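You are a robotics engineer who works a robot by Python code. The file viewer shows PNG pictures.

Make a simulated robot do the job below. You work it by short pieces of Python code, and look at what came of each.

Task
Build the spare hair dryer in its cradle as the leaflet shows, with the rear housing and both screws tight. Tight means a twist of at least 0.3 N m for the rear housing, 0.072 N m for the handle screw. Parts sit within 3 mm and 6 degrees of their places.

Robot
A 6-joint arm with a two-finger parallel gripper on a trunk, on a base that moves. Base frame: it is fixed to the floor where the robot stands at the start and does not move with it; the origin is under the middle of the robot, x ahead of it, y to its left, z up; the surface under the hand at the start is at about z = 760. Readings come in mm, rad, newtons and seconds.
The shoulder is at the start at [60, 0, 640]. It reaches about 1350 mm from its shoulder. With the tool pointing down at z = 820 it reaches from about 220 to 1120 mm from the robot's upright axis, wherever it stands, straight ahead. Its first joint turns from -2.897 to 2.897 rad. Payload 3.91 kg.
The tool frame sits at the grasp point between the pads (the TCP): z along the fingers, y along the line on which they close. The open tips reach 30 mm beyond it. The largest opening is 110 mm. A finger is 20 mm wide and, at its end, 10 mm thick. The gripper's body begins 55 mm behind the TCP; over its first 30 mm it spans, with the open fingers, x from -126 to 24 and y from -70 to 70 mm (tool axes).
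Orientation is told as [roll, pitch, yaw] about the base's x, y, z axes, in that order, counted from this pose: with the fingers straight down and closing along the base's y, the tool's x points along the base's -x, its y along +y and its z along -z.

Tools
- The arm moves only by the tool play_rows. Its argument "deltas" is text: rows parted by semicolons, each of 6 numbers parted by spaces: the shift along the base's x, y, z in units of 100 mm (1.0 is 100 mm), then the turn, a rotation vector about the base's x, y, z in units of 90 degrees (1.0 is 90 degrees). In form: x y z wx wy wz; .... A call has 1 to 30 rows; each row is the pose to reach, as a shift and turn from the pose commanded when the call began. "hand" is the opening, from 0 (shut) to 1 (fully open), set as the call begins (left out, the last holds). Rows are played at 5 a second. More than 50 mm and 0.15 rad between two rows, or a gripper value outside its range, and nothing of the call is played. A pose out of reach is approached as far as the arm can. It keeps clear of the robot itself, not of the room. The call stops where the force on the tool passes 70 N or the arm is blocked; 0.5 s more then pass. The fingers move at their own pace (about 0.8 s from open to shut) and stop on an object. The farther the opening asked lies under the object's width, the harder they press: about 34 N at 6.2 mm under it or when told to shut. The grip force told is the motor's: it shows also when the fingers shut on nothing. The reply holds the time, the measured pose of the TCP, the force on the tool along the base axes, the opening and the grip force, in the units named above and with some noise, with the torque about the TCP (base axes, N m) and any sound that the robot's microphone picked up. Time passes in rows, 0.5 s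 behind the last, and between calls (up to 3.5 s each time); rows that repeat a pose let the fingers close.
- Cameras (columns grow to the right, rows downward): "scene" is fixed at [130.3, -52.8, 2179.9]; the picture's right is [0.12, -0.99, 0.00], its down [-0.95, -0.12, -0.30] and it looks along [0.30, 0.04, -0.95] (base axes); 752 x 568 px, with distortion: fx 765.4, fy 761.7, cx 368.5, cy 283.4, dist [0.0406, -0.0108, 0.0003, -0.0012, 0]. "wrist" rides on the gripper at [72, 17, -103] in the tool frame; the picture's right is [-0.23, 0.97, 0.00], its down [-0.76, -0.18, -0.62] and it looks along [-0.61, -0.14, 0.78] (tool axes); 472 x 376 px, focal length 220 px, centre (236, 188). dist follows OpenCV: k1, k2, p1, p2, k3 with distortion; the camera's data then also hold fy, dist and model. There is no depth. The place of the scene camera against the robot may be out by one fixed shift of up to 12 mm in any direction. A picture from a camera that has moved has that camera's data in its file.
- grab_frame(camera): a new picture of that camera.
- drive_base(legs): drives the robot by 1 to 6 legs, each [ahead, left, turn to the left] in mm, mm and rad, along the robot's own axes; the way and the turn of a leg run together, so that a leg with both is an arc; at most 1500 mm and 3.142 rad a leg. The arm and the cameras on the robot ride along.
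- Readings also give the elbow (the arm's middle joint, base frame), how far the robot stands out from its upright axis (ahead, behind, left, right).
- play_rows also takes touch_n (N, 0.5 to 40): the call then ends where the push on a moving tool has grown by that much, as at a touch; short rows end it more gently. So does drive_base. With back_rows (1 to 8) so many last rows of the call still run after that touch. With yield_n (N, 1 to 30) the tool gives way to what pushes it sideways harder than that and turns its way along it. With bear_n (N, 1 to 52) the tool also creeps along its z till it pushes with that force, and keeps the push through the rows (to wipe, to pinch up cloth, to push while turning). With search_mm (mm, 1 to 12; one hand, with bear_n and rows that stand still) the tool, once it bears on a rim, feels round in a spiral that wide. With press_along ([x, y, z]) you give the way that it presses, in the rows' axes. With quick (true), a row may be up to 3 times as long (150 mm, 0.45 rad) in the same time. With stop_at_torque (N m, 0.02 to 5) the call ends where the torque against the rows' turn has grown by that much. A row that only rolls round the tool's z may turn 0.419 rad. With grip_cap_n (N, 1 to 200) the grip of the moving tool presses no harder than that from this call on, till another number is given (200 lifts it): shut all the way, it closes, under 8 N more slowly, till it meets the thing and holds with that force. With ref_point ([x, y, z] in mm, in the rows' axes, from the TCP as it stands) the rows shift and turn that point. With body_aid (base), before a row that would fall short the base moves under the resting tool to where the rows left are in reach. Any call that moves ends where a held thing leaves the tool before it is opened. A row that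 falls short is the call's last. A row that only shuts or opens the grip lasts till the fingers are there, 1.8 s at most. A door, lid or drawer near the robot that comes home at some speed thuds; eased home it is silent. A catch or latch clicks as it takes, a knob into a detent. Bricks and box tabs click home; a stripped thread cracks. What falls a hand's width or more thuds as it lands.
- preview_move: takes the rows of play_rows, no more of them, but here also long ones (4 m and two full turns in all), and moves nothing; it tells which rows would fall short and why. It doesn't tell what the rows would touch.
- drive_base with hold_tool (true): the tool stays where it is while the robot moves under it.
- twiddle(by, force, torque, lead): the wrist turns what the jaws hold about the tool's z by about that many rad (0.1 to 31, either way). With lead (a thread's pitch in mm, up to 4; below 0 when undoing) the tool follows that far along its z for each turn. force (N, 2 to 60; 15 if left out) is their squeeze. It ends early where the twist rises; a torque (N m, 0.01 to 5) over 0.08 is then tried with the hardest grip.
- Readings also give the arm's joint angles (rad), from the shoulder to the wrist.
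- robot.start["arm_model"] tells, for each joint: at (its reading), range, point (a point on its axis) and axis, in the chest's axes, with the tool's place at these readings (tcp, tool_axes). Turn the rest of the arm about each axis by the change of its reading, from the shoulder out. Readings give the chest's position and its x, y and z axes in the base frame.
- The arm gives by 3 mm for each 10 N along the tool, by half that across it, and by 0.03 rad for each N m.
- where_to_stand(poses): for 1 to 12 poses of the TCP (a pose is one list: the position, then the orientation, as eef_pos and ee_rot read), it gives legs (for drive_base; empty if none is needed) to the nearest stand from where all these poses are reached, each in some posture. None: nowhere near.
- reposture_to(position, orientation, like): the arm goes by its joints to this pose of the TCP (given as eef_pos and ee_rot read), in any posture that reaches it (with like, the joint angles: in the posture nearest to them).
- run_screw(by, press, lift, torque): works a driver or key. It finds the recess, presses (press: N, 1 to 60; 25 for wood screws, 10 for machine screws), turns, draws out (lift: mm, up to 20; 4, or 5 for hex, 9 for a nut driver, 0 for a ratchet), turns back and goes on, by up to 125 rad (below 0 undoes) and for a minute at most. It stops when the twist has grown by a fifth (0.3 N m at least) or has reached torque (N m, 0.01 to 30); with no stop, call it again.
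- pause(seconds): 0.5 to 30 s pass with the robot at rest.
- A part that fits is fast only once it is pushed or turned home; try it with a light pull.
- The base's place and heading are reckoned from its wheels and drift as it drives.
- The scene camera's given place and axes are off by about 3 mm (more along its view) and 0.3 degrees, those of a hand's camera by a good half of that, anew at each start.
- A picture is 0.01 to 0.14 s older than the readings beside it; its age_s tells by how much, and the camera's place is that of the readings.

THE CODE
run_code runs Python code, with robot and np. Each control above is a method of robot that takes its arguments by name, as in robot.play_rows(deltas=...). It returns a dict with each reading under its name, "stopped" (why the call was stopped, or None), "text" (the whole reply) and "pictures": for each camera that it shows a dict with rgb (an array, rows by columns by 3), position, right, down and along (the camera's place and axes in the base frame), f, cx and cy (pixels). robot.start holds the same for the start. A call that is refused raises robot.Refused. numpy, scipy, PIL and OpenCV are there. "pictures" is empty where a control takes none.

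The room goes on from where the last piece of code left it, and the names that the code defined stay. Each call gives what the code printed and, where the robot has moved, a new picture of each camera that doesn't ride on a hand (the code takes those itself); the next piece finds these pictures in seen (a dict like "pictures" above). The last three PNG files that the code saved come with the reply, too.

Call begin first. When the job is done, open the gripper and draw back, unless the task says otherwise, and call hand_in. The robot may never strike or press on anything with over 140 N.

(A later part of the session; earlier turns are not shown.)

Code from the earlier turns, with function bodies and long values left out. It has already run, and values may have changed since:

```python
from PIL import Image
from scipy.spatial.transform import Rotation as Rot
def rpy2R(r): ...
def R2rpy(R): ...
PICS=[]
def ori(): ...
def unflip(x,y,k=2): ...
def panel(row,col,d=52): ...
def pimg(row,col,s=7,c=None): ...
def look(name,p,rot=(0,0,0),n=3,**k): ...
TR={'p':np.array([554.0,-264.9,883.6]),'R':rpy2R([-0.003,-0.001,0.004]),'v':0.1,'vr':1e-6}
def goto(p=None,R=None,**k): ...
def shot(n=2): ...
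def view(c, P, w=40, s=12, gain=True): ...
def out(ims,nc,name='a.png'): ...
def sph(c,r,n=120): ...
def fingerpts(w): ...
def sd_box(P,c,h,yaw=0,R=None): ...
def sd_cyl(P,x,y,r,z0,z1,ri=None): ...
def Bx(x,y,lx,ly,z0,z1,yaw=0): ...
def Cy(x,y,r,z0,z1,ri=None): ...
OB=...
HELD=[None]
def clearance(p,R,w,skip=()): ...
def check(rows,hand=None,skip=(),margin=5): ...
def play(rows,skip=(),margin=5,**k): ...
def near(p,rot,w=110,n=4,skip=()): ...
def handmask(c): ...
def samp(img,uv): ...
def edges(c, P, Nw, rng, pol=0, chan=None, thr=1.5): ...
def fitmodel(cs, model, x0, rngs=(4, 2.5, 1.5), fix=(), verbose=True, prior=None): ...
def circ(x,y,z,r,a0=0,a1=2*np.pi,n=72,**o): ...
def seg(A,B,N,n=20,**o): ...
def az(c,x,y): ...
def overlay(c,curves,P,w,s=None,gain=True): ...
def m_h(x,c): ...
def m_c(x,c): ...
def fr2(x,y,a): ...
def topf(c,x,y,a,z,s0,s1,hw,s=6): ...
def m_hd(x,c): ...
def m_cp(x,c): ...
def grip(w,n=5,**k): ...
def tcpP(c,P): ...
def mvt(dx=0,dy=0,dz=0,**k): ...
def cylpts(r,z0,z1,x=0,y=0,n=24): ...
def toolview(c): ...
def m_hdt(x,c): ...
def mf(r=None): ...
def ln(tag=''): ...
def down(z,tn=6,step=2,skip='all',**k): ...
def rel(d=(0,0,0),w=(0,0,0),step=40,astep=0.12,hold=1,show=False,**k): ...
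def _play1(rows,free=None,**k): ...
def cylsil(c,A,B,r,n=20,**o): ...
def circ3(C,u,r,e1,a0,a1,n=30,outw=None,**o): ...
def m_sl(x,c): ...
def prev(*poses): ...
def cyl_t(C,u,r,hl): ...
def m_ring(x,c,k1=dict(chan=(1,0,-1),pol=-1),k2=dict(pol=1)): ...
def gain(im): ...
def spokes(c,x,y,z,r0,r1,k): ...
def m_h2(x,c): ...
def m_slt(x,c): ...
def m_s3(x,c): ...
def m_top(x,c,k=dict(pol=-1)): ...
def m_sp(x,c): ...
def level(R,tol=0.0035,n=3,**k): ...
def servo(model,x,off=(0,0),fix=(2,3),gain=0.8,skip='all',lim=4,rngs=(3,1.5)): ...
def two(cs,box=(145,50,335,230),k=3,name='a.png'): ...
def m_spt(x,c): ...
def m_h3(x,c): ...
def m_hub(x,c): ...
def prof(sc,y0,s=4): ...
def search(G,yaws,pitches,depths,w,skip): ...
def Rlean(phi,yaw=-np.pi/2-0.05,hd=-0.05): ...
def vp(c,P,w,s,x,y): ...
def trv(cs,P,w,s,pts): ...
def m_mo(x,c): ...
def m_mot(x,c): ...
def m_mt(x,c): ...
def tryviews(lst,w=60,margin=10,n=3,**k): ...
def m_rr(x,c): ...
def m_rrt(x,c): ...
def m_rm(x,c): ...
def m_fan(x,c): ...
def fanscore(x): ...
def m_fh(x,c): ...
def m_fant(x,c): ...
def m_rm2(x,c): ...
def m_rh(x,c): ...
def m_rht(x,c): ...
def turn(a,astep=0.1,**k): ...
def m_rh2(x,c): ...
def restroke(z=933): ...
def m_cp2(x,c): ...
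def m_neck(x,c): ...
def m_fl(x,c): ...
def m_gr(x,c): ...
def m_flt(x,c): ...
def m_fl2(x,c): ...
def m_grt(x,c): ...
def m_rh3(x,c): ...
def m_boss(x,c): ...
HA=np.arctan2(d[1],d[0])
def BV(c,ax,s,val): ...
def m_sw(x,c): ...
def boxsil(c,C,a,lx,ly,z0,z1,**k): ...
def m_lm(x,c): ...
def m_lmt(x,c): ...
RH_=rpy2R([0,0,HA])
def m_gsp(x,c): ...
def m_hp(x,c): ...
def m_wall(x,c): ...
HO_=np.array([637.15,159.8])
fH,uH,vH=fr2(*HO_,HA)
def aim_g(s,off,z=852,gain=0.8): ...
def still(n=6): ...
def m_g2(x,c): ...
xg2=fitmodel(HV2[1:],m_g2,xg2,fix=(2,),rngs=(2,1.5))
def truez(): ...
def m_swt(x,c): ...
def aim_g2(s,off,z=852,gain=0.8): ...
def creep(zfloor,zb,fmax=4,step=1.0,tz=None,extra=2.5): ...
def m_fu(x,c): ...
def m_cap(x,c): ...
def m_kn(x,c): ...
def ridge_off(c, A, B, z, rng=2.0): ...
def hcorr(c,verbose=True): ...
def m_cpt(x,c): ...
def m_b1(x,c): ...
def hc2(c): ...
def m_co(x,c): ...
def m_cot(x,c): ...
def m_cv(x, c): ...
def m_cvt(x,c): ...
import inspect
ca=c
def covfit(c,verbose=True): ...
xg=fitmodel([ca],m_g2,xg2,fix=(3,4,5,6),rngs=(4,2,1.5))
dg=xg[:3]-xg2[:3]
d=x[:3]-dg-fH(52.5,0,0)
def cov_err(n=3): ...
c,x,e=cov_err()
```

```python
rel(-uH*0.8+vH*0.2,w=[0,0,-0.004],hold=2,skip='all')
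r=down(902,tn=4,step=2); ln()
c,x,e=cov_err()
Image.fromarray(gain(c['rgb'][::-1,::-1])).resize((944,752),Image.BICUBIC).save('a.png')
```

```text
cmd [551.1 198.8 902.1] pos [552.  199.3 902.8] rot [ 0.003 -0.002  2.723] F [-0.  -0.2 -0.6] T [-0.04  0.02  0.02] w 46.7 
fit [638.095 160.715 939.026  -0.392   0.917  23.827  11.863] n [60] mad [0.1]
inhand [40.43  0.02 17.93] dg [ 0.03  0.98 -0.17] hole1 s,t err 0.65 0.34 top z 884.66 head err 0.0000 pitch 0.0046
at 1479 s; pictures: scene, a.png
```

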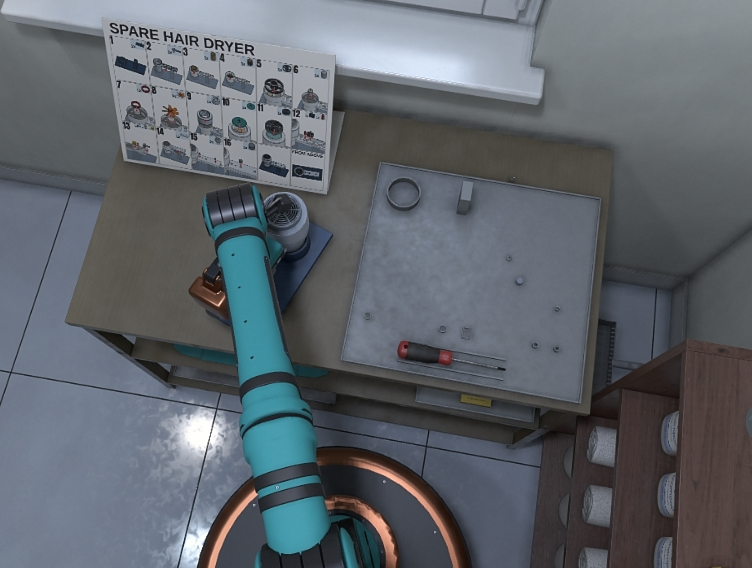

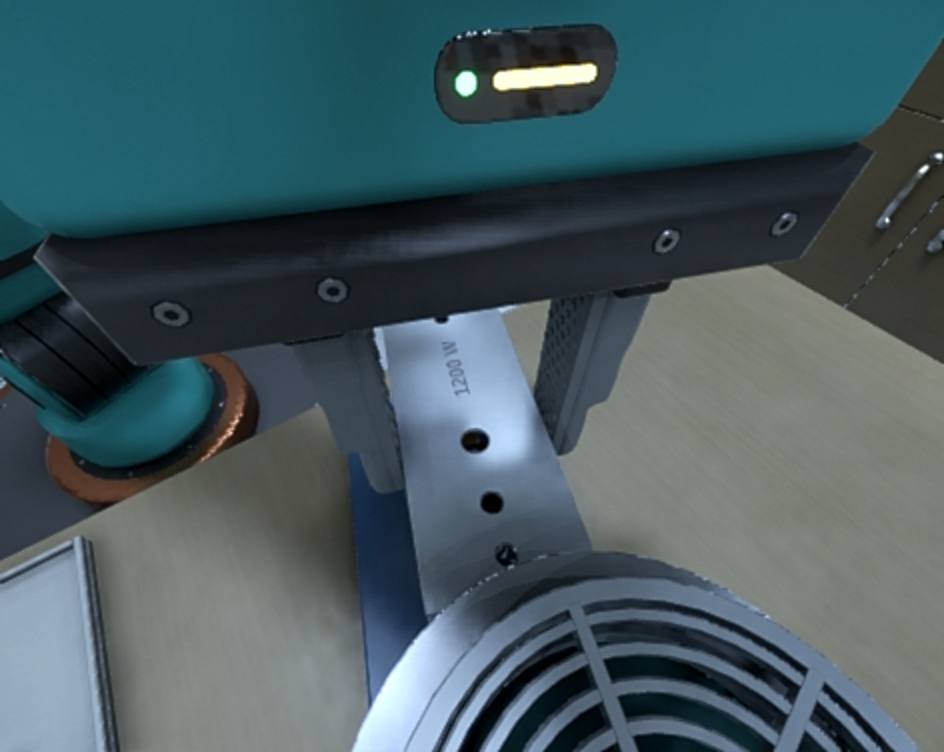

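```python
rel(-uH*0.4-vH*0.3,hold=2,skip='all')
r=down(895,tn=4,step=1.5); ln()
c,x,e=cov_err()
Image.fromarray(gain(c['rgb'][::-1,::-1])).resize((944,752),Image.BICUBIC).save('a.png')
```

```text
cmd [551.6 198.9 895.1] pos [551.5 198.5 896.1] rot [ 0.003 -0.002  2.723] F [ 0.1 -0.3  0.1] T [-0.03  0.   -0.01] w 46.7 
fit [637.691 160.189 939.548  -0.392   0.917  23.827  11.863] n [56] mad [0.15]
inhand [40.26  0.02 18.13] dg [-0.38  0.45  0.35] hole1 s,t err 0.98 0.08 top z 877.02 head err -0.0021 pitch 0.0092
at 1481 s; pictures: scene, a.png
```

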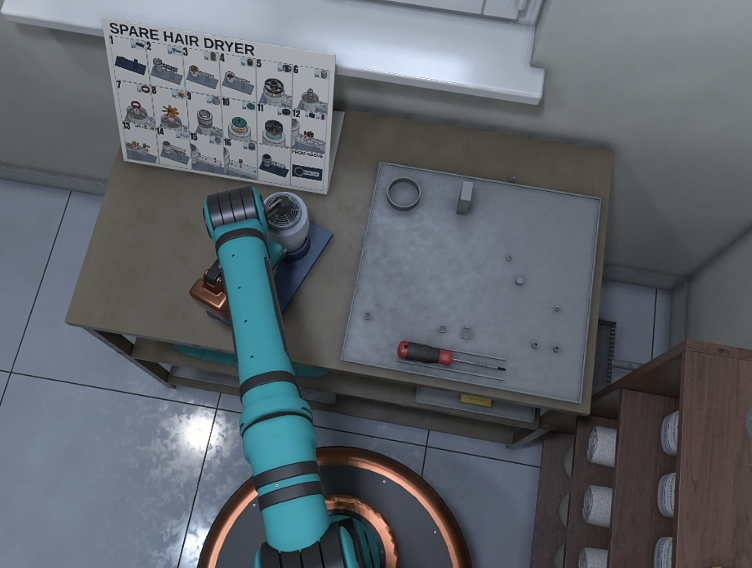

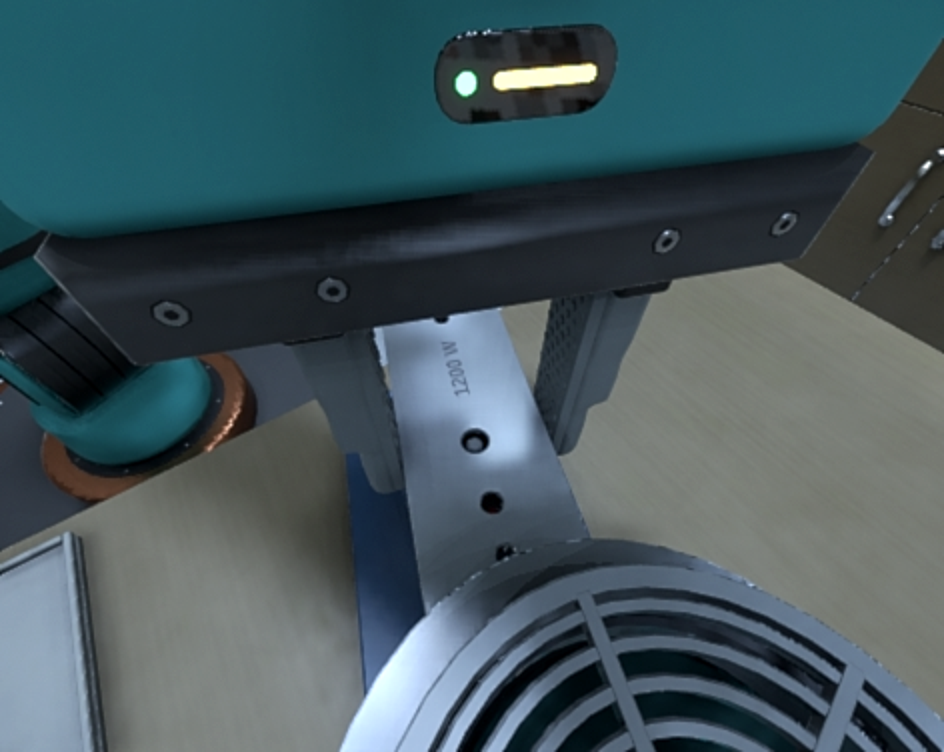

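```python
rel(-uH*0.6,hold=2,skip='all')
creep(852,35.8,fmax=5,extra=3)
ln()
c,x,e=cov_err()
Image.fromarray(gain(c['rgb'][::-1,::-1])).resize((944,752),Image.BICUBIC).save('a.png')
```

```text
cmd bottom 858.4 read 857.9 F tool [-0.2  0.1  0.4] 
cmd bottom 857.4 read 857.4 F tool [-0.1  0.2  0.3] 
cmd bottom 856.4 read 855.3 F tool [ 1.1 -0.1  0.2] 
cmd bottom 855.4 read 855.1 F tool [0.7 0.4 0.4] 
cmd bottom 854.4 read 855.5 F tool [ 0.6  0.2 -0.4] 
cmd bottom 853.4 read 853.3 F tool [ 0.3 -0.7  0.5] 
cmd bottom 852.4 read 852.2 F tool [0.4 0.4 0.3] 
cmd bottom 851.4 read 851.9 F tool [ 0.4  0.5 -2.4] 
cmd bottom 850.4 read 851.9 F tool [-0.8 -1.2 -5.7] 
 cmd [552.2 198.6 886.2] pos [551.4 198.1 887.7] rot [0.002 0.002 2.723] F [-0.2  1.4  5.7] T [-0.03 -0.05  0.02] w 46.7 
fit [637.795 160.833 938.632  -0.392   0.917  23.827  11.863] n [59] mad [0.12]
inhand [41.23 -0.08 15.74] dg [-0.27  1.1  -0.57] hole1 s,t err -0.71 0.17 top z 872.05 head err 0.0052 pitch 0.0279
at 1493 s; pictures: scene, a.png
```

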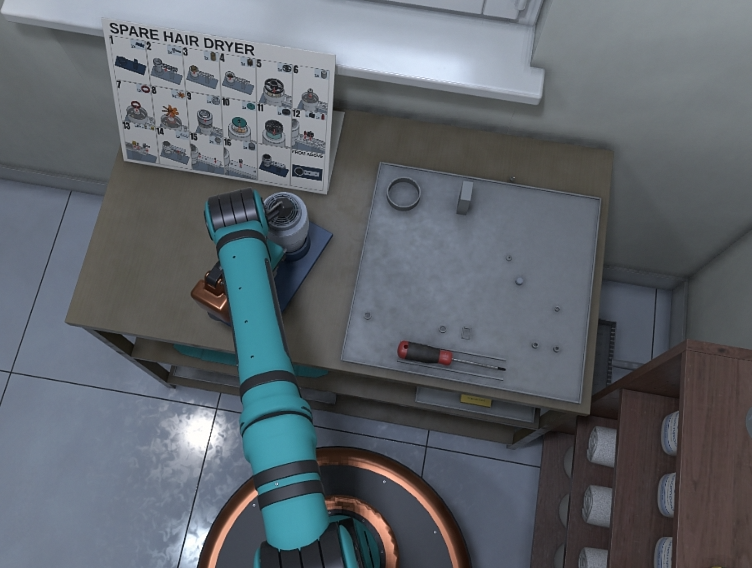

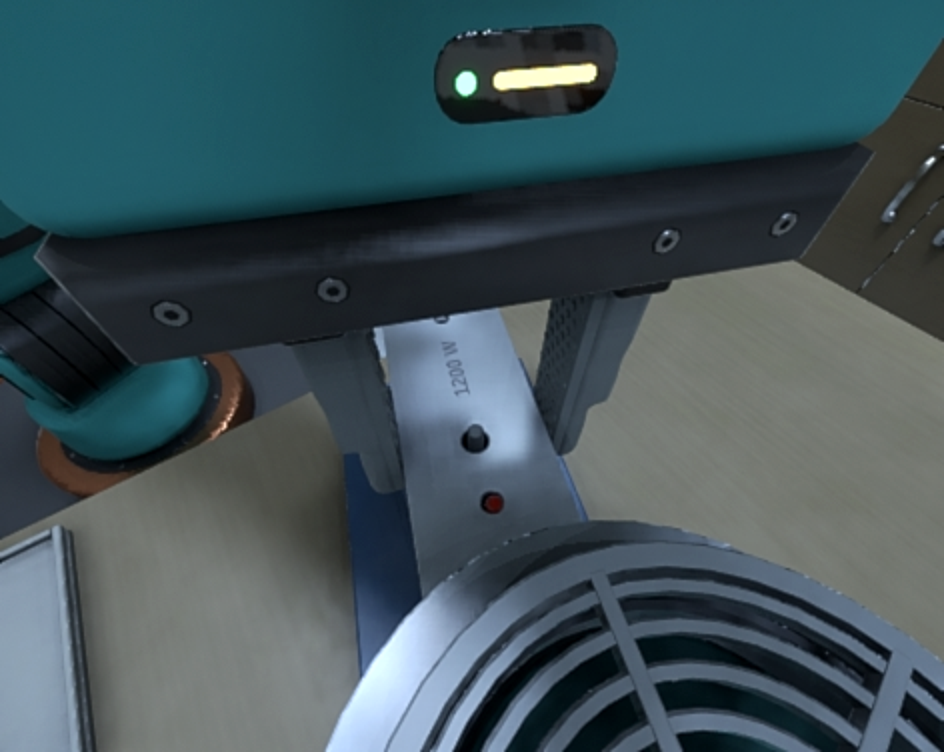

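```python
creep(848,35.8,fmax=13,extra=3)
ln()
c,x,e=cov_err()
Image.fromarray(gain(c['rgb'][::-1,::-1])).resize((944,752),Image.BICUBIC).save('a.png')
```

```text
cmd bottom 849.4 read 851.9 F tool [-1.1 -0.9 -5.9] 
cmd bottom 848.4 read 851.9 F tool [-1.2 -1.4 -8.3] 
cmd bottom 847.4 read 851.9 F tool [ -0.1   1.  -11. ] 
cmd bottom 846.4 read 851.9 F tool [  0.1   1.2 -13.4] 
 cmd [552.2 198.6 882.2] pos [551.4 197.9 887.7] rot [0.002 0.002 2.723] F [-0.4 -1.1 13.4] T [-0.02 -0.02  0.02] w 46.7 
fit [637.548 160.749 939.128  -0.392   0.917  23.827  11.863] n [61] mad [0.11]
inhand [41.41 -0.11 15.29] dg [-0.52  1.01 -0.07] hole1 s,t err -1.03 0.28 top z 872.49 head err 0.0069 pitch 0.0324
at 1498 s; pictures: scene, a.png
```

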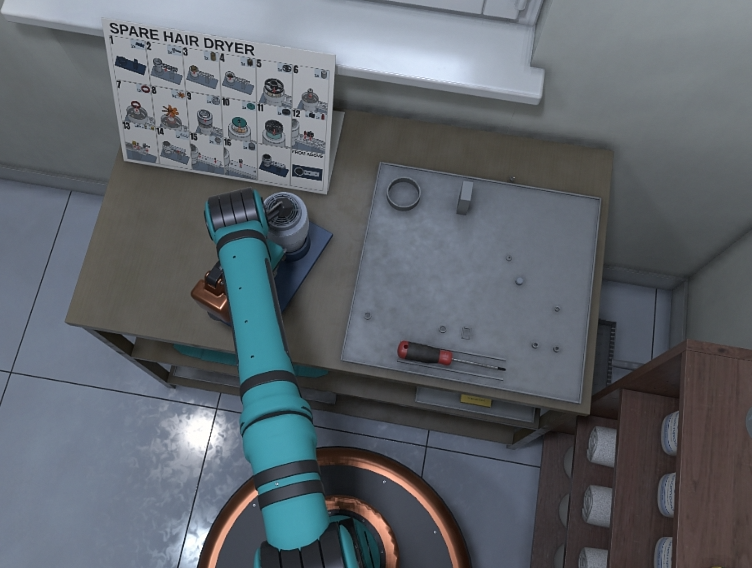

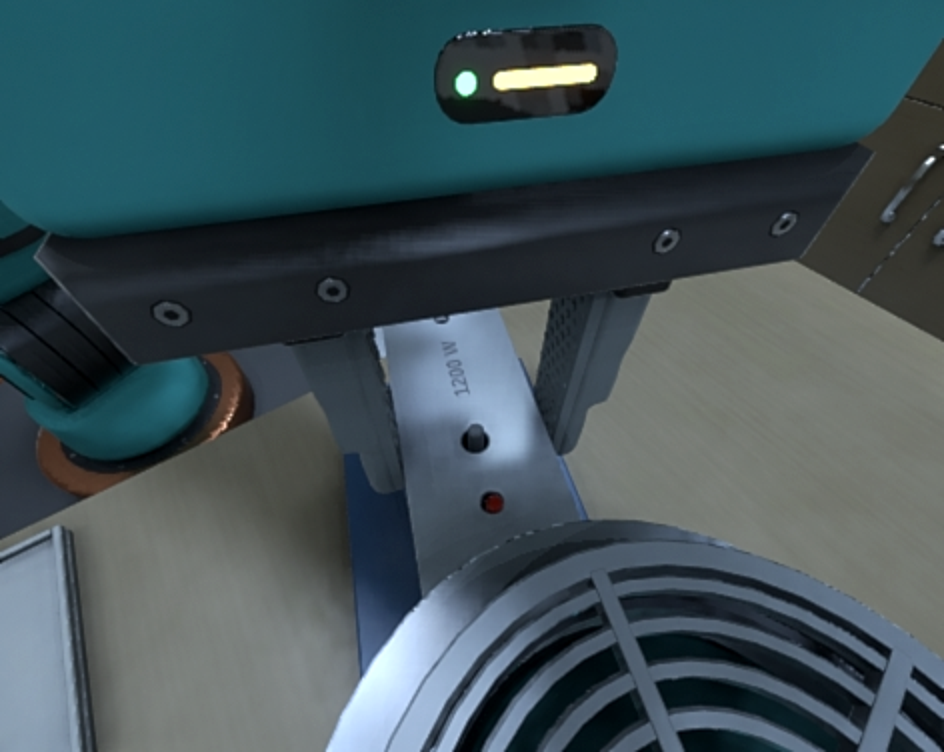

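```python
rel([0,0,4.5],hold=2,skip='all',free=False); ln()
grip(60,6); ln()
HELD[0]=None
rel([0,0,25],step=8,hold=1,skip='all'); ln()
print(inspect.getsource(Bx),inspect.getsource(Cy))
print({k:(v if not callable(v) else 'fn') for k,v in OB.items()})
```

```text
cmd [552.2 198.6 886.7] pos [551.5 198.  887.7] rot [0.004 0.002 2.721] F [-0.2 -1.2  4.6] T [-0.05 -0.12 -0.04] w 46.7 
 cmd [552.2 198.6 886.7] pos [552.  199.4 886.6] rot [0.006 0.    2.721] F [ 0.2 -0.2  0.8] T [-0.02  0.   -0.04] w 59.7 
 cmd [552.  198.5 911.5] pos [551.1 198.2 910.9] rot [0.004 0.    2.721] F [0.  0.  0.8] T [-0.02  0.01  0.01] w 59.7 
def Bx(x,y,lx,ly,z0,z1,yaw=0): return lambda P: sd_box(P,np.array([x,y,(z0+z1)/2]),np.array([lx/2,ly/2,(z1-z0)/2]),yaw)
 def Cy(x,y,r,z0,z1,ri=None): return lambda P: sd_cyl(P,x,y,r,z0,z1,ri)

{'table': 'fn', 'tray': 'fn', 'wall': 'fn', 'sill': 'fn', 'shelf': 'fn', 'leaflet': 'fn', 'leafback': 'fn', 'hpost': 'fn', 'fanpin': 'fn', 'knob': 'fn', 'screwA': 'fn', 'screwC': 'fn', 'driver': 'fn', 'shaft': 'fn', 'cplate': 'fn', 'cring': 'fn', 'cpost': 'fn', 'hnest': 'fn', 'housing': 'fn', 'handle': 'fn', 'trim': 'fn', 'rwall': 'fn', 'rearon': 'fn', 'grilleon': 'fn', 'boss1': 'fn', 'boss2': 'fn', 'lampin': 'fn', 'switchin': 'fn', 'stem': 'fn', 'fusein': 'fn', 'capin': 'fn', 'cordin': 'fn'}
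at 1501 s; pictures: scene
```

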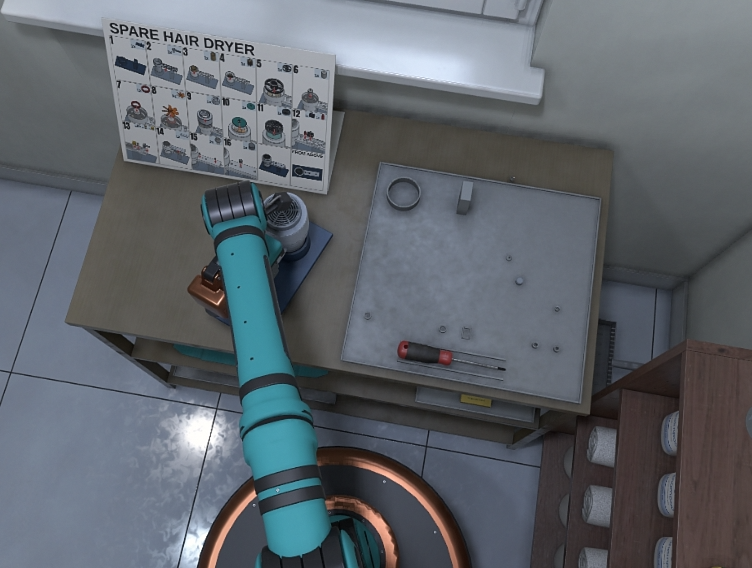

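```python
pc=fH(108.5,0,0); OB['coveron']=Bx(pc[0],pc[1],131,47.4,852,870,HA)
cs=tryviews([(fH(125,0,915),RH_),(fH(160,0,912),RH_),(fH(200,0,912),RH_)],margin=5)
cs+=tryviews([(fH(150,0,960),RH_),(fH(130,10,925),[0,0,HA-1.57]),(fH(75,15,930),[0,0,HA-1.57])],margin=5)
csC=cs
out([gain(c['rgb'][::-1,::-1]) for c in cs],3)
xcv2=fitmodel(cs,m_cv,[*fH(52.5,0,869.7),HA,0,0,-9.29,121.43,23.6],fix=(6,7,8),rngs=(4,2,1.5))
d=xcv2[:3]-fH(0,0,0); print(d@uH,d@vH,d[2])
out([topf(c,*HO_,HA,869.6,35,185,30,5) for c in cs],2,'b.png')
```

```text
skipped [562.525 176.568 930.   ] would collide: {'rearon': (np.float64(-6.2), array([-10., -40.,  18.]), array([563., 177., 930.])), 'grilleon': (np.float64(-4.6), array([-10., -45.,  -4.]), array([563., 177., 930.]))}
fit [588.026 181.682 870.958   2.719   0.011   0.016  -9.29  121.43   23.6  ] n [130, 86, 54, 106, 85] mad [0.21, 0.21, 0.3, 0.2, 0.37]
53.77729741373429 -0.0341865060663526 870.9581829284708
at 1509 s; pictures: scene, a.png, b.png
```

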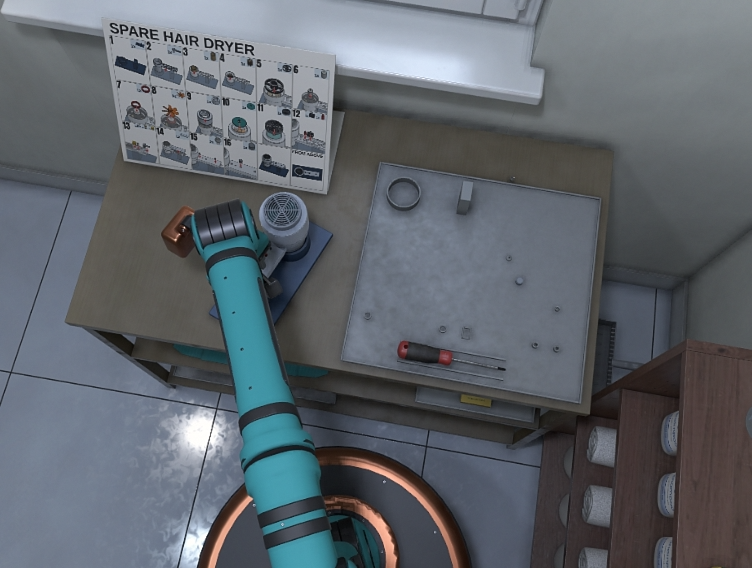

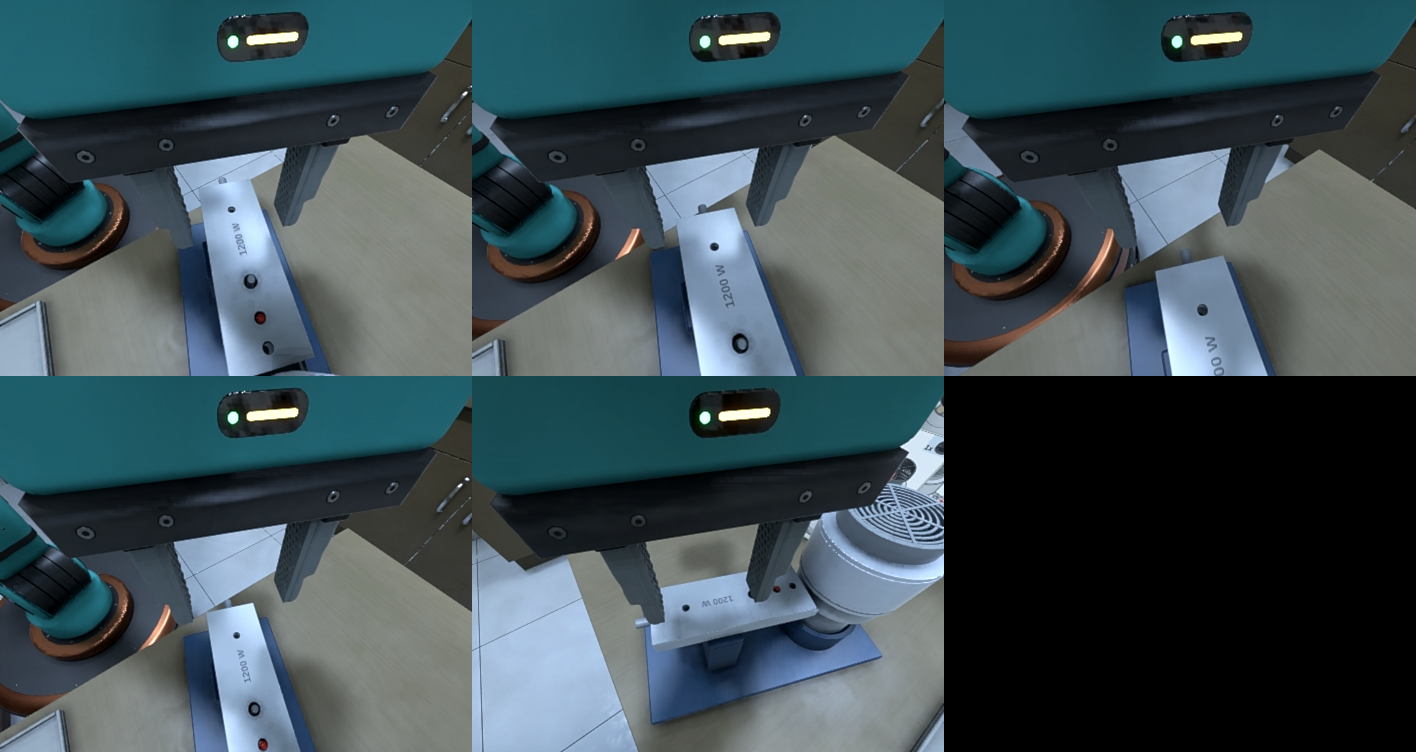

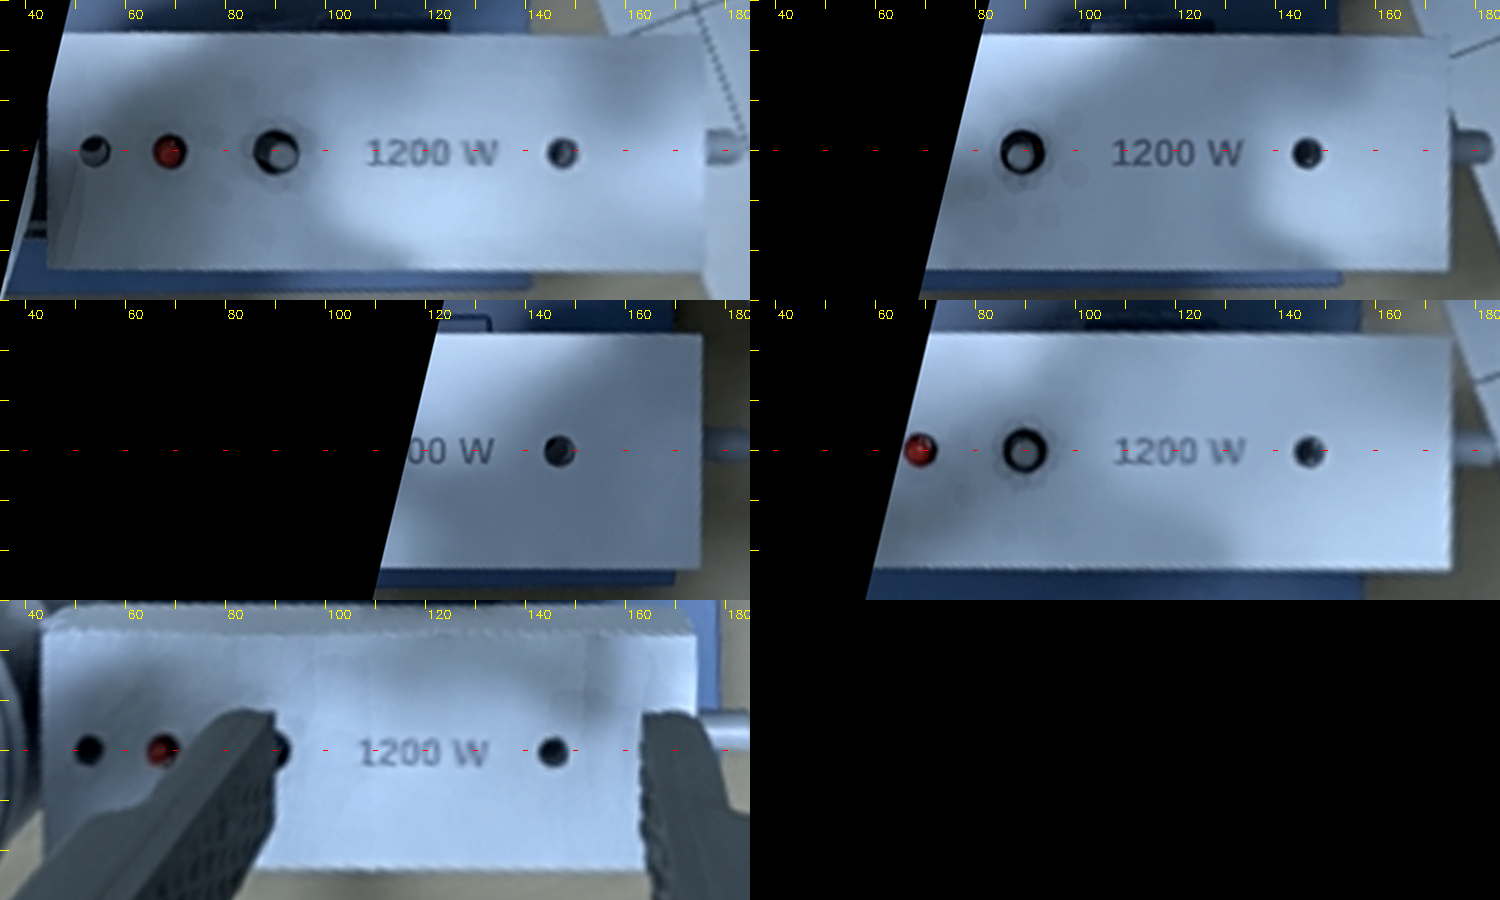

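```python
goto(TR['p']+[0,0,90],hold=0)
goto([520,0,1010],[0,0,0],hold=0)
goto([520,-300,900],[0,0,-0.6],hold=0)
print(near([540,-360,815],[0,0,0],60),near([540,-360,815],[0,0,-1.57],60),near([470,-345,815],[0,0,0],60))
cs=tryviews([([545,-345,820],[0,0,0]),([590,-363,815],[0,0,0]),([572,-385,815],[0,0,-1.57]),([500,-375,815],[0,0,-1.57])],margin=8)
csS=cs
out([gain(c['rgb'][::-1,::-1]) for c in cs],2)
out([view(c,P,30,10) for P in ([572,-363,772],[495,-325,770],[493,-365,770]) for c in cs],len(cs),'b.png')
```

```text
[('tray', 19.0, [-10, 30, 30]), ('table', 25.0, [-10, 30, 30]), ('screwA', 31.5, [-10, -30, 30]), ('knob', 68.0, [-10, 40, 30])] [('screwA', 10.0, [-6, 30, 30]), ('tray', 19.0, [-10, 30, 30]), ('table', 25.0, [-10, 30, 30]), ('shelf', 45.1, [-127, -37, -107])] [('tray', 19.0, [-10, 30, 30]), ('table', 25.0, [-10, 30, 30]), ('shaft', 32.3, [10, 40, 30]), ('knob', 81.9, [-127, 37, -42])]
at 1523 s; pictures: scene, a.png, b.png
```

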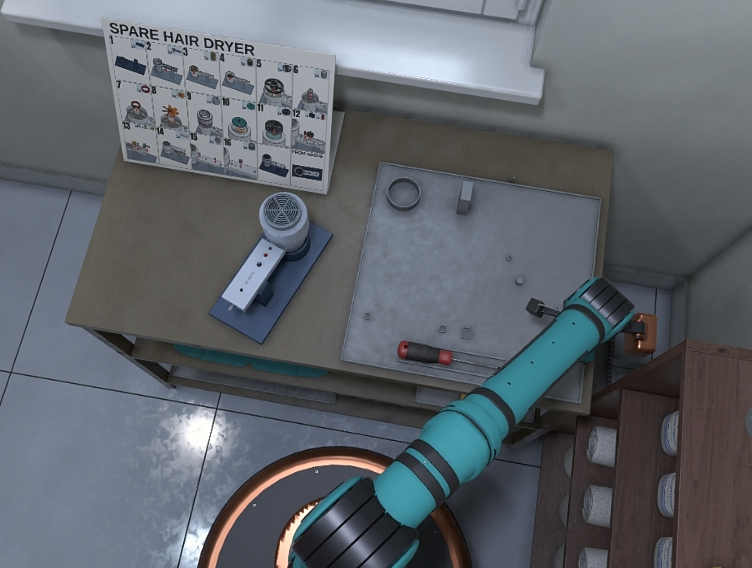

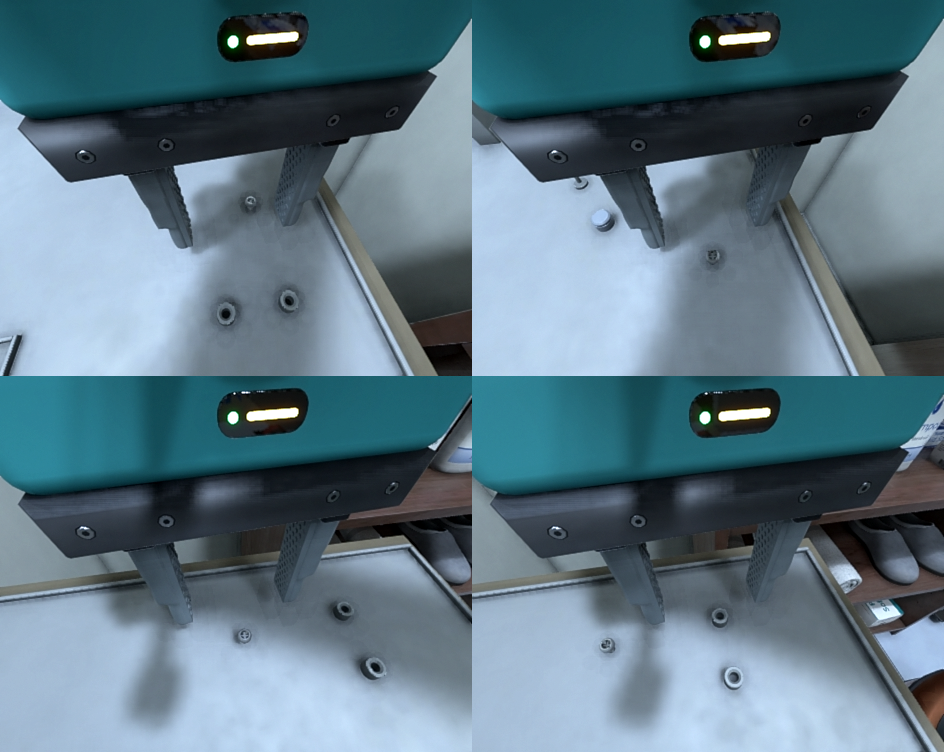

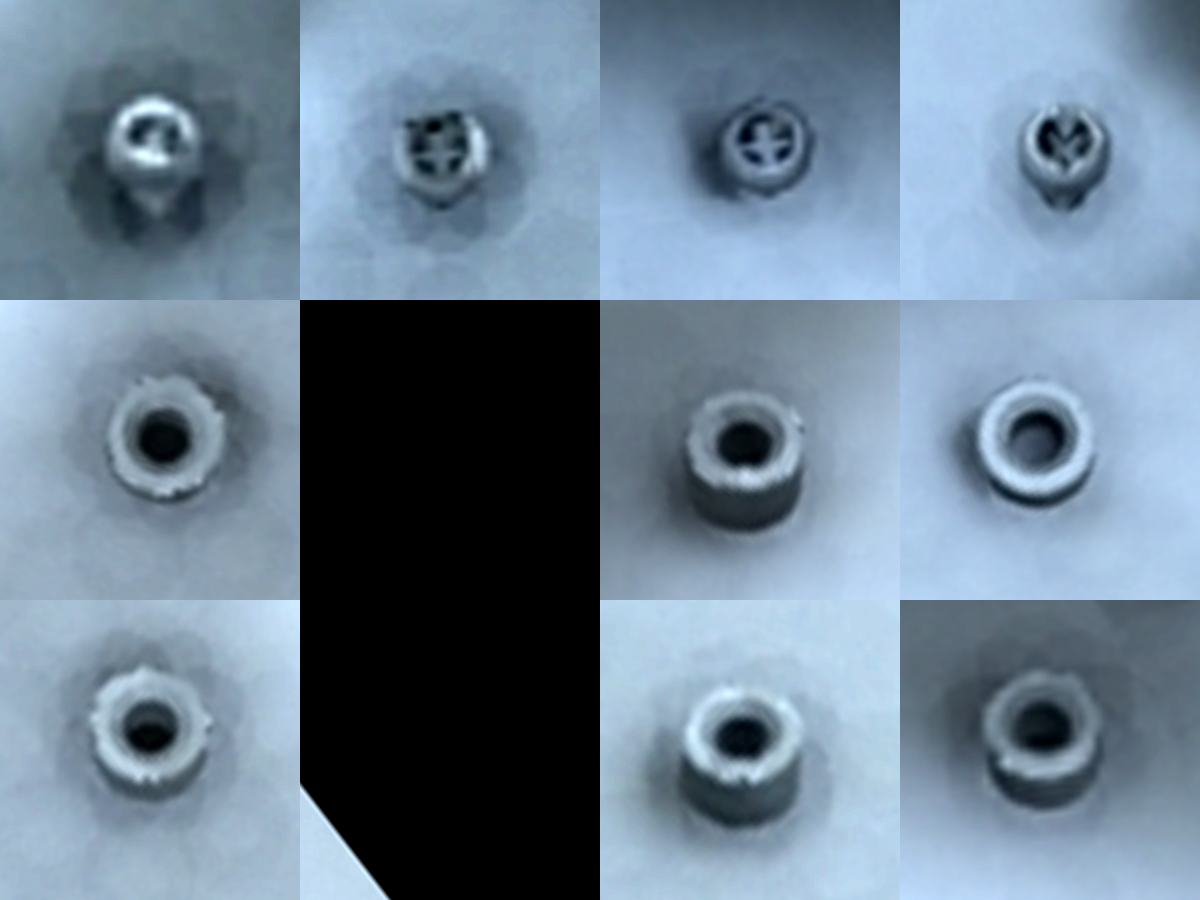

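```python
s0=robot.start['pictures']['scene']['rgb']; s1=seen['scene']['rgb']
sc=[c for c in PICS if c.get('cam')=='scene']
print(len(sc),[c['id'] for c in sc][:40])
def crop(im,b,k): return np.array(Image.fromarray(gain(im[b[1]:b[3],b[0]:b[2]])).resize(((b[2]-b[0])*k,(b[3]-b[1])*k),Image.BICUBIC))
b=(490,160,610,380)
out([crop(s0,b,4)]+[crop(c['rgb'],b,4) for c in (sc[0],sc[-1])],3)
```

```text
5 [1, 81, 96, 146, 212]
at 1523 s; pictures: a.png
```

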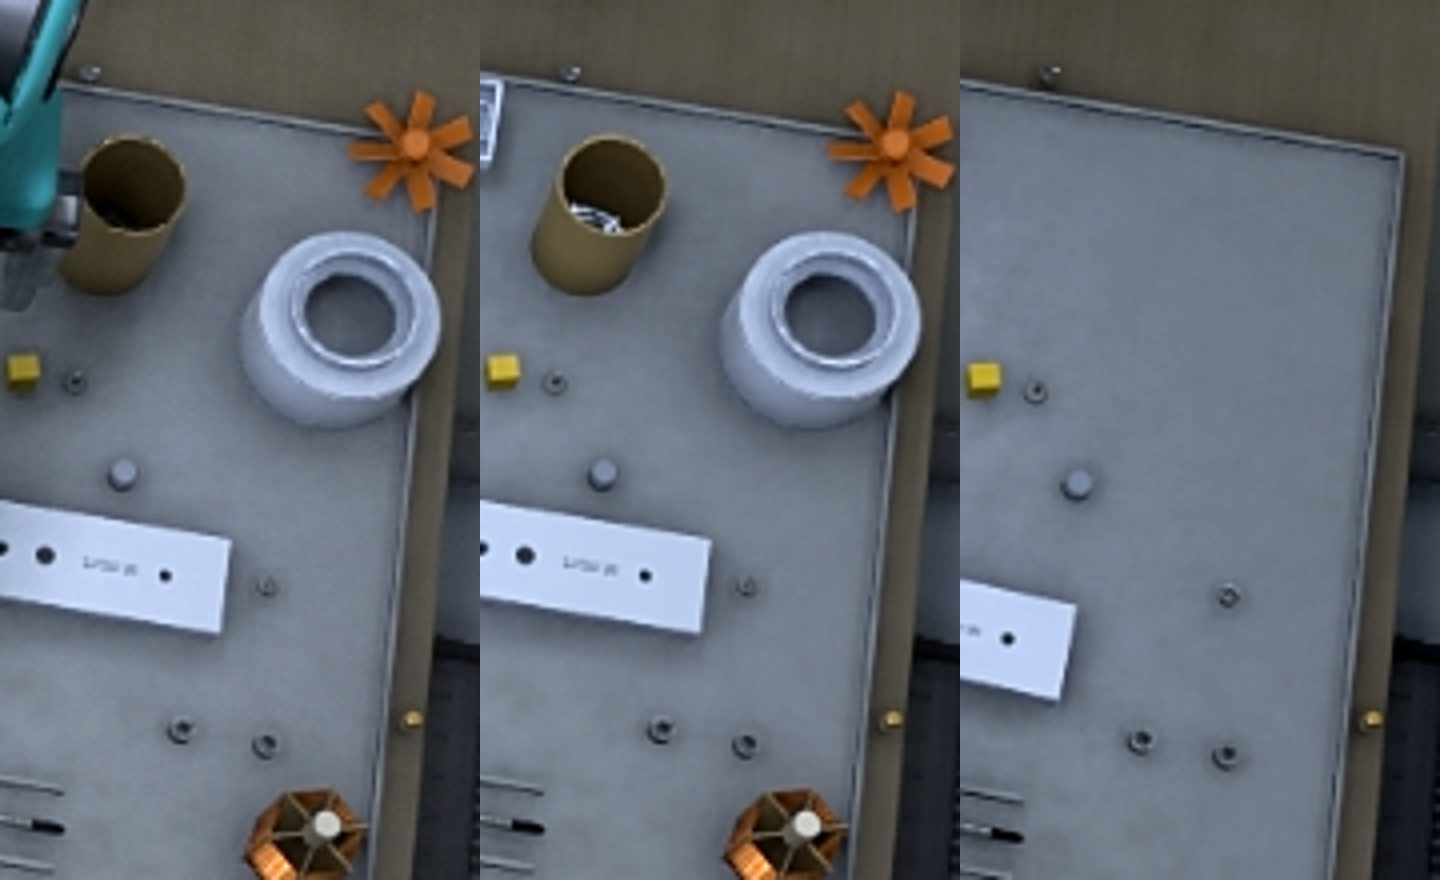

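```python
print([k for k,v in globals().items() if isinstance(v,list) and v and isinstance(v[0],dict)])
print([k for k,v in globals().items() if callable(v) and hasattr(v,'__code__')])
# pictures that look at the leaflet's lower row
Pl=np.array([790,330,800.])
cand=[]
for c in PICS:
    if c.get('cam')!='wrist': continue
    d=Pl-np.array(c['position']); D=np.linalg.norm(d); 
    if d@np.array(c['along'])/D>0.8 and D<330: cand.append((round(D),c['id']))
print(sorted(cand))
```

```text
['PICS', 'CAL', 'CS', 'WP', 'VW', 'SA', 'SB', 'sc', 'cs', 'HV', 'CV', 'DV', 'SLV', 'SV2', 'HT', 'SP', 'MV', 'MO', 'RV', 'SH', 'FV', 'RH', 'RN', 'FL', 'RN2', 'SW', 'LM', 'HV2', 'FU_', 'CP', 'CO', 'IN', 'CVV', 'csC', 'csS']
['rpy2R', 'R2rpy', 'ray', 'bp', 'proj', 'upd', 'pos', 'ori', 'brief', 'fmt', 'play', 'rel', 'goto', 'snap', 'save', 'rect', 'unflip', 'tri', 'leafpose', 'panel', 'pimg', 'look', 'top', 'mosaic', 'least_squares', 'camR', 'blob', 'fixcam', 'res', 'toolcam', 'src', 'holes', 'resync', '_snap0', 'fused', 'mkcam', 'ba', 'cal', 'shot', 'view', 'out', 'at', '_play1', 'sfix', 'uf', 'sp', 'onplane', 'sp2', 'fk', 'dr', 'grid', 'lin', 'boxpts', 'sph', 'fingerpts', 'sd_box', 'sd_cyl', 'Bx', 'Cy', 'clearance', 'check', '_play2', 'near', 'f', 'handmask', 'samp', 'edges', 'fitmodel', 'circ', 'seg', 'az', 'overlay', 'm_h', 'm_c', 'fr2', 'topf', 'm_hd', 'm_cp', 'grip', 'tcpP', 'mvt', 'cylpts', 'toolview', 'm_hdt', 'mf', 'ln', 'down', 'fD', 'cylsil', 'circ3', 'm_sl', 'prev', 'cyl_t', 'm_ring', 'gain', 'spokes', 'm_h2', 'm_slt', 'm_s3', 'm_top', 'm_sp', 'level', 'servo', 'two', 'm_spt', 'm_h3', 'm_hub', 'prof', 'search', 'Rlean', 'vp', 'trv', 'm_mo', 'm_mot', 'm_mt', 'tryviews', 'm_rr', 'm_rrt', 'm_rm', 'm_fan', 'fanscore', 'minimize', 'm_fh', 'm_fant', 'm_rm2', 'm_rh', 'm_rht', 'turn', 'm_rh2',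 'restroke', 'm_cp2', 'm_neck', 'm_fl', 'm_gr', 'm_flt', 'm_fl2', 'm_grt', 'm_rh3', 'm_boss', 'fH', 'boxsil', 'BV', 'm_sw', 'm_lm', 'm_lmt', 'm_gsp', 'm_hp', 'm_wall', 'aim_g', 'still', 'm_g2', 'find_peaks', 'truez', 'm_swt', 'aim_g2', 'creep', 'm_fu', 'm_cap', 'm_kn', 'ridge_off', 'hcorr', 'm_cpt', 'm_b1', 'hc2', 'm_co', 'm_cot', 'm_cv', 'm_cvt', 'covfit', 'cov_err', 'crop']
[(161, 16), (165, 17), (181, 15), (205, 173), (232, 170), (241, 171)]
at 1523 s; pictures: none, as the robot has not moved
```

```python
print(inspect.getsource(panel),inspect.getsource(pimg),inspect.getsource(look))
ids={c['id']:c for c in PICS}
print([ (i,ids[i]['tcp'].round(0)) for i in range(2,24) if i in ids])
out([gain(unflip(ids[i]) if False else ids[i]['rgb'][::-1,::-1]) for i in (13,14,15,16,17,18)],3)
```

```text
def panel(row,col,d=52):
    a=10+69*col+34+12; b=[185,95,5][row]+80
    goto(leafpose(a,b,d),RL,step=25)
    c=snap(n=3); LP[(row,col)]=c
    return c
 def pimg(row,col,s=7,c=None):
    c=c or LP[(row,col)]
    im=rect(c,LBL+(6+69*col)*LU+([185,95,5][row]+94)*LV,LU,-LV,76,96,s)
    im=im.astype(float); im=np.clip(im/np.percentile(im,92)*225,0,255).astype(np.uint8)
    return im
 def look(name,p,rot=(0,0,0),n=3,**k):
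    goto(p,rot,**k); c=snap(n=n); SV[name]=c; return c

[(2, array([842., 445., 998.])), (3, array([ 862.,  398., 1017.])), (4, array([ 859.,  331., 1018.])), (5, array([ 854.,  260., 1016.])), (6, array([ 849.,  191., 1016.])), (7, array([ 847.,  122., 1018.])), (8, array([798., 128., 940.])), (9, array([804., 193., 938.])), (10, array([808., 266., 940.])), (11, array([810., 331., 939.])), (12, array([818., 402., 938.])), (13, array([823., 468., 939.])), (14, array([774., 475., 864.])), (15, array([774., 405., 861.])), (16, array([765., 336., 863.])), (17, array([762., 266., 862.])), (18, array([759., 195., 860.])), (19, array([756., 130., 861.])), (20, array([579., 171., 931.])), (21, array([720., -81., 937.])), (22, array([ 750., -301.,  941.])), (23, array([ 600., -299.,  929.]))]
at 1523 s; pictures: a.png
```

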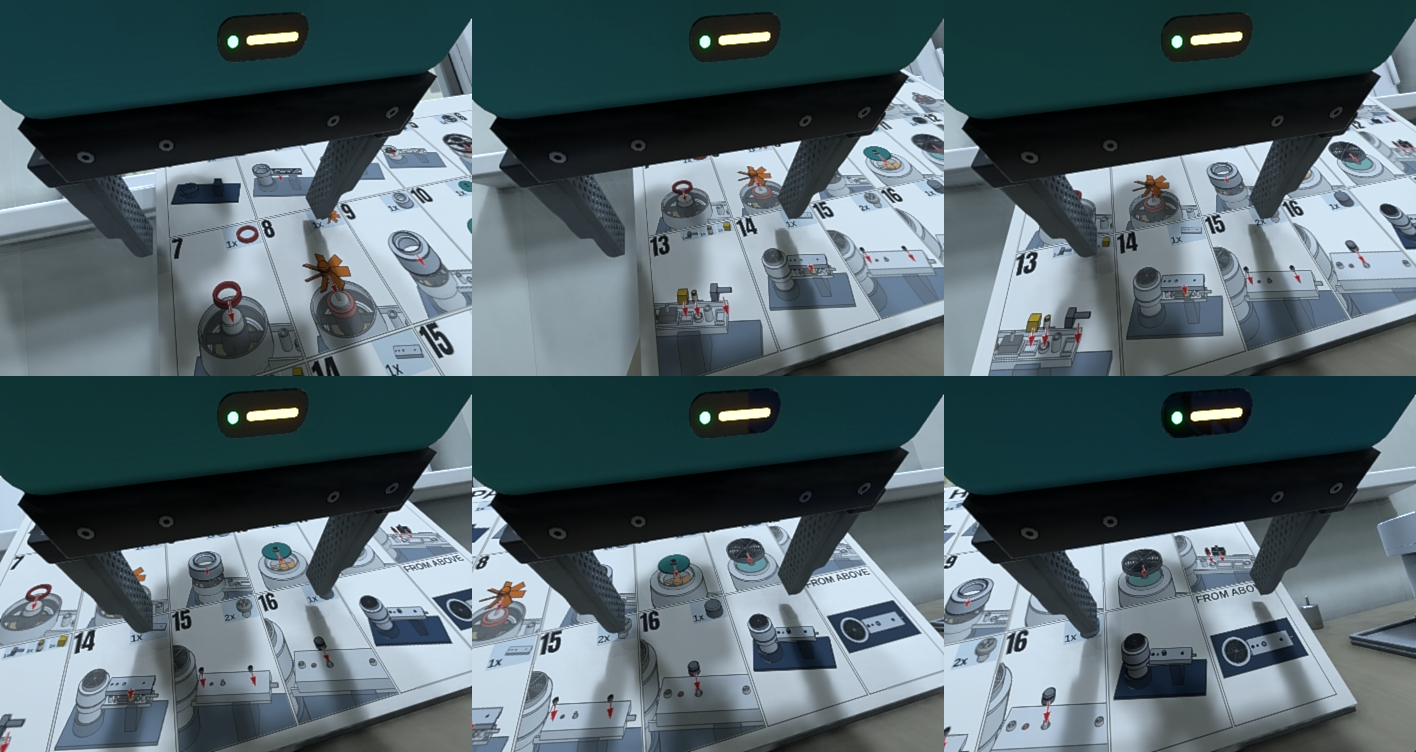

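```python
out([pimg(2,2),pimg(2,3),pimg(2,4)],3)
```

```text
at 1523 s; pictures: a.png
```

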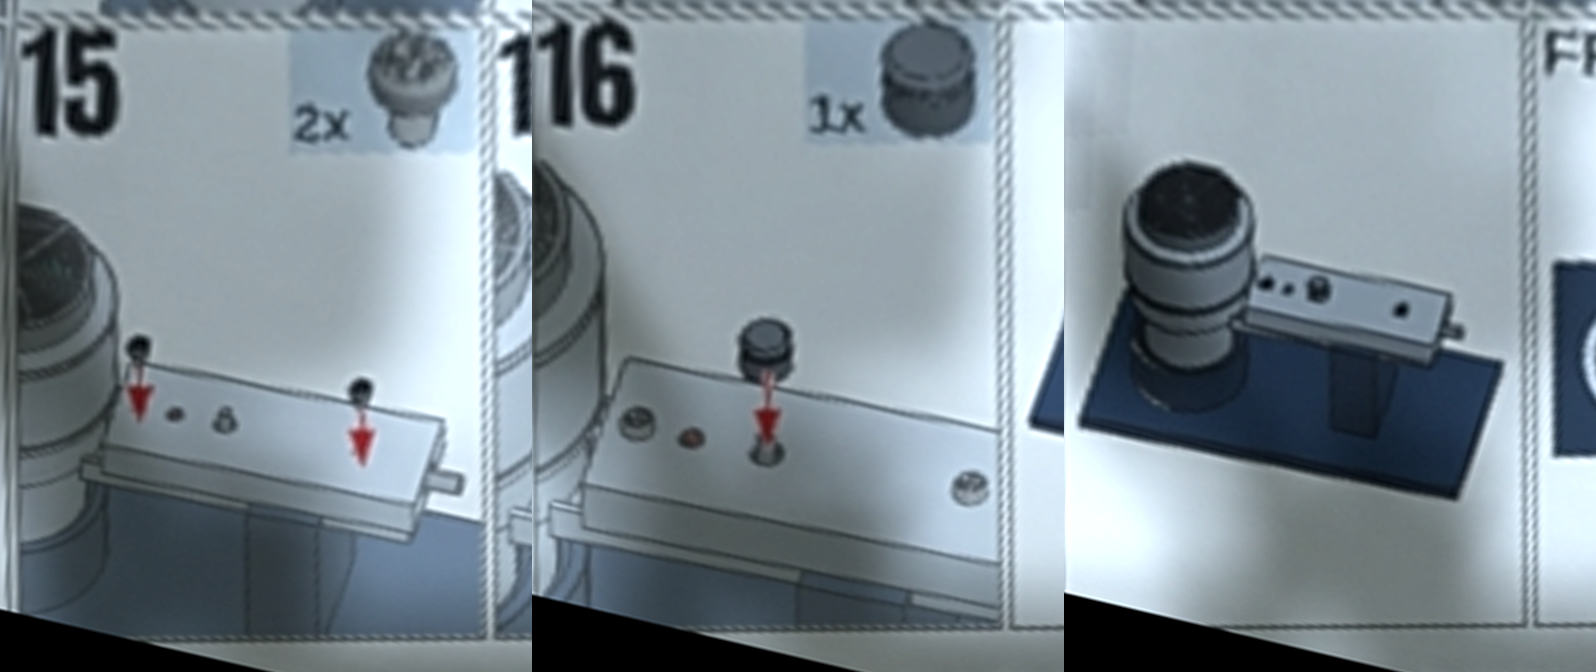

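```python
def m_sc(x,c):
    # x: centre xy, z of head's widest part, r
    a=az(c,x[0],x[1]); return [circ(x[0],x[1],x[2],x[3],0,6.28,n=24,thr=4)]
goto(TR['p']+[0,0,60],hold=0)
goto([545,-363,880],[0,0,0],hold=0)
Rl=Rot.from_rotvec([0,-0.7,0]).as_matrix()@rpy2R([0,0,0])
print(Rl[:,2]); P0=np.array([572,-363,772.]); pl=P0-Rl@np.array([30,0,30.]); print(pl,near(pl,Rl,60,5))
print(prev((pl,Rl)))
```

```text
[ 0.644  0.    -0.765]
[ 575.619 -363.     814.272] [('tray', 18.9, [10, 30, 30]), ('table', 24.9, [10, 30, 30]), ('screwA', 30.3, [10, 30, 30]), ('knob', 36.5, [-6, 40, 30]), ('shaft', 75.9, [88, 33, -103])]
every row is in reach
None
at 1528 s; pictures: scene
```

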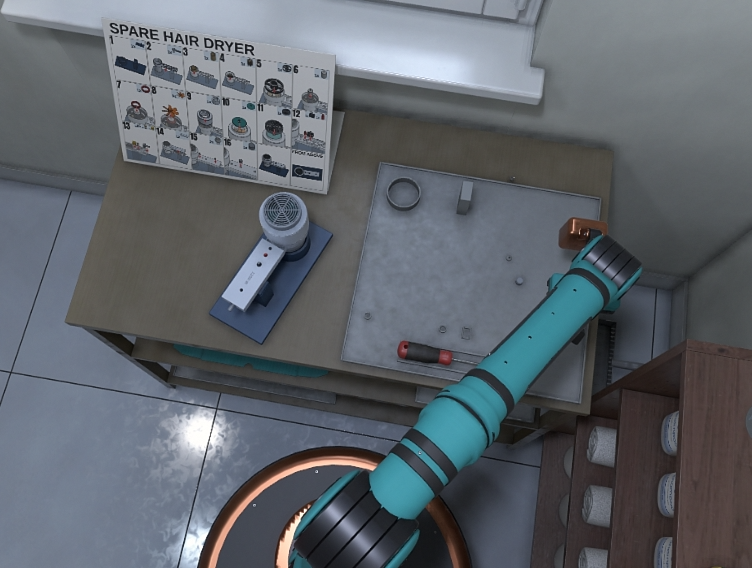

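```python
goto([575,-363,860],Rl,hold=0)
Rl2=Rot.from_rotvec([0,-0.95,0]).as_matrix()@rpy2R([0,0,0])
cs=tryviews([([580,-363,812],Rl),([590,-363,808],Rl2)],margin=10,n=5,step=15)
csL=cs
goto([580,-363,860],Rl,hold=0); goto([572,-363,860],[0,0,0],hold=1)
out([view(c,[572,-363,771],20,24) for c in cs],2)
out([gain(c['rgb'][::-1,::-1]) for c in cs],2,'b.png')
```

```text
at 1535 s; pictures: scene, a.png, b.png
```

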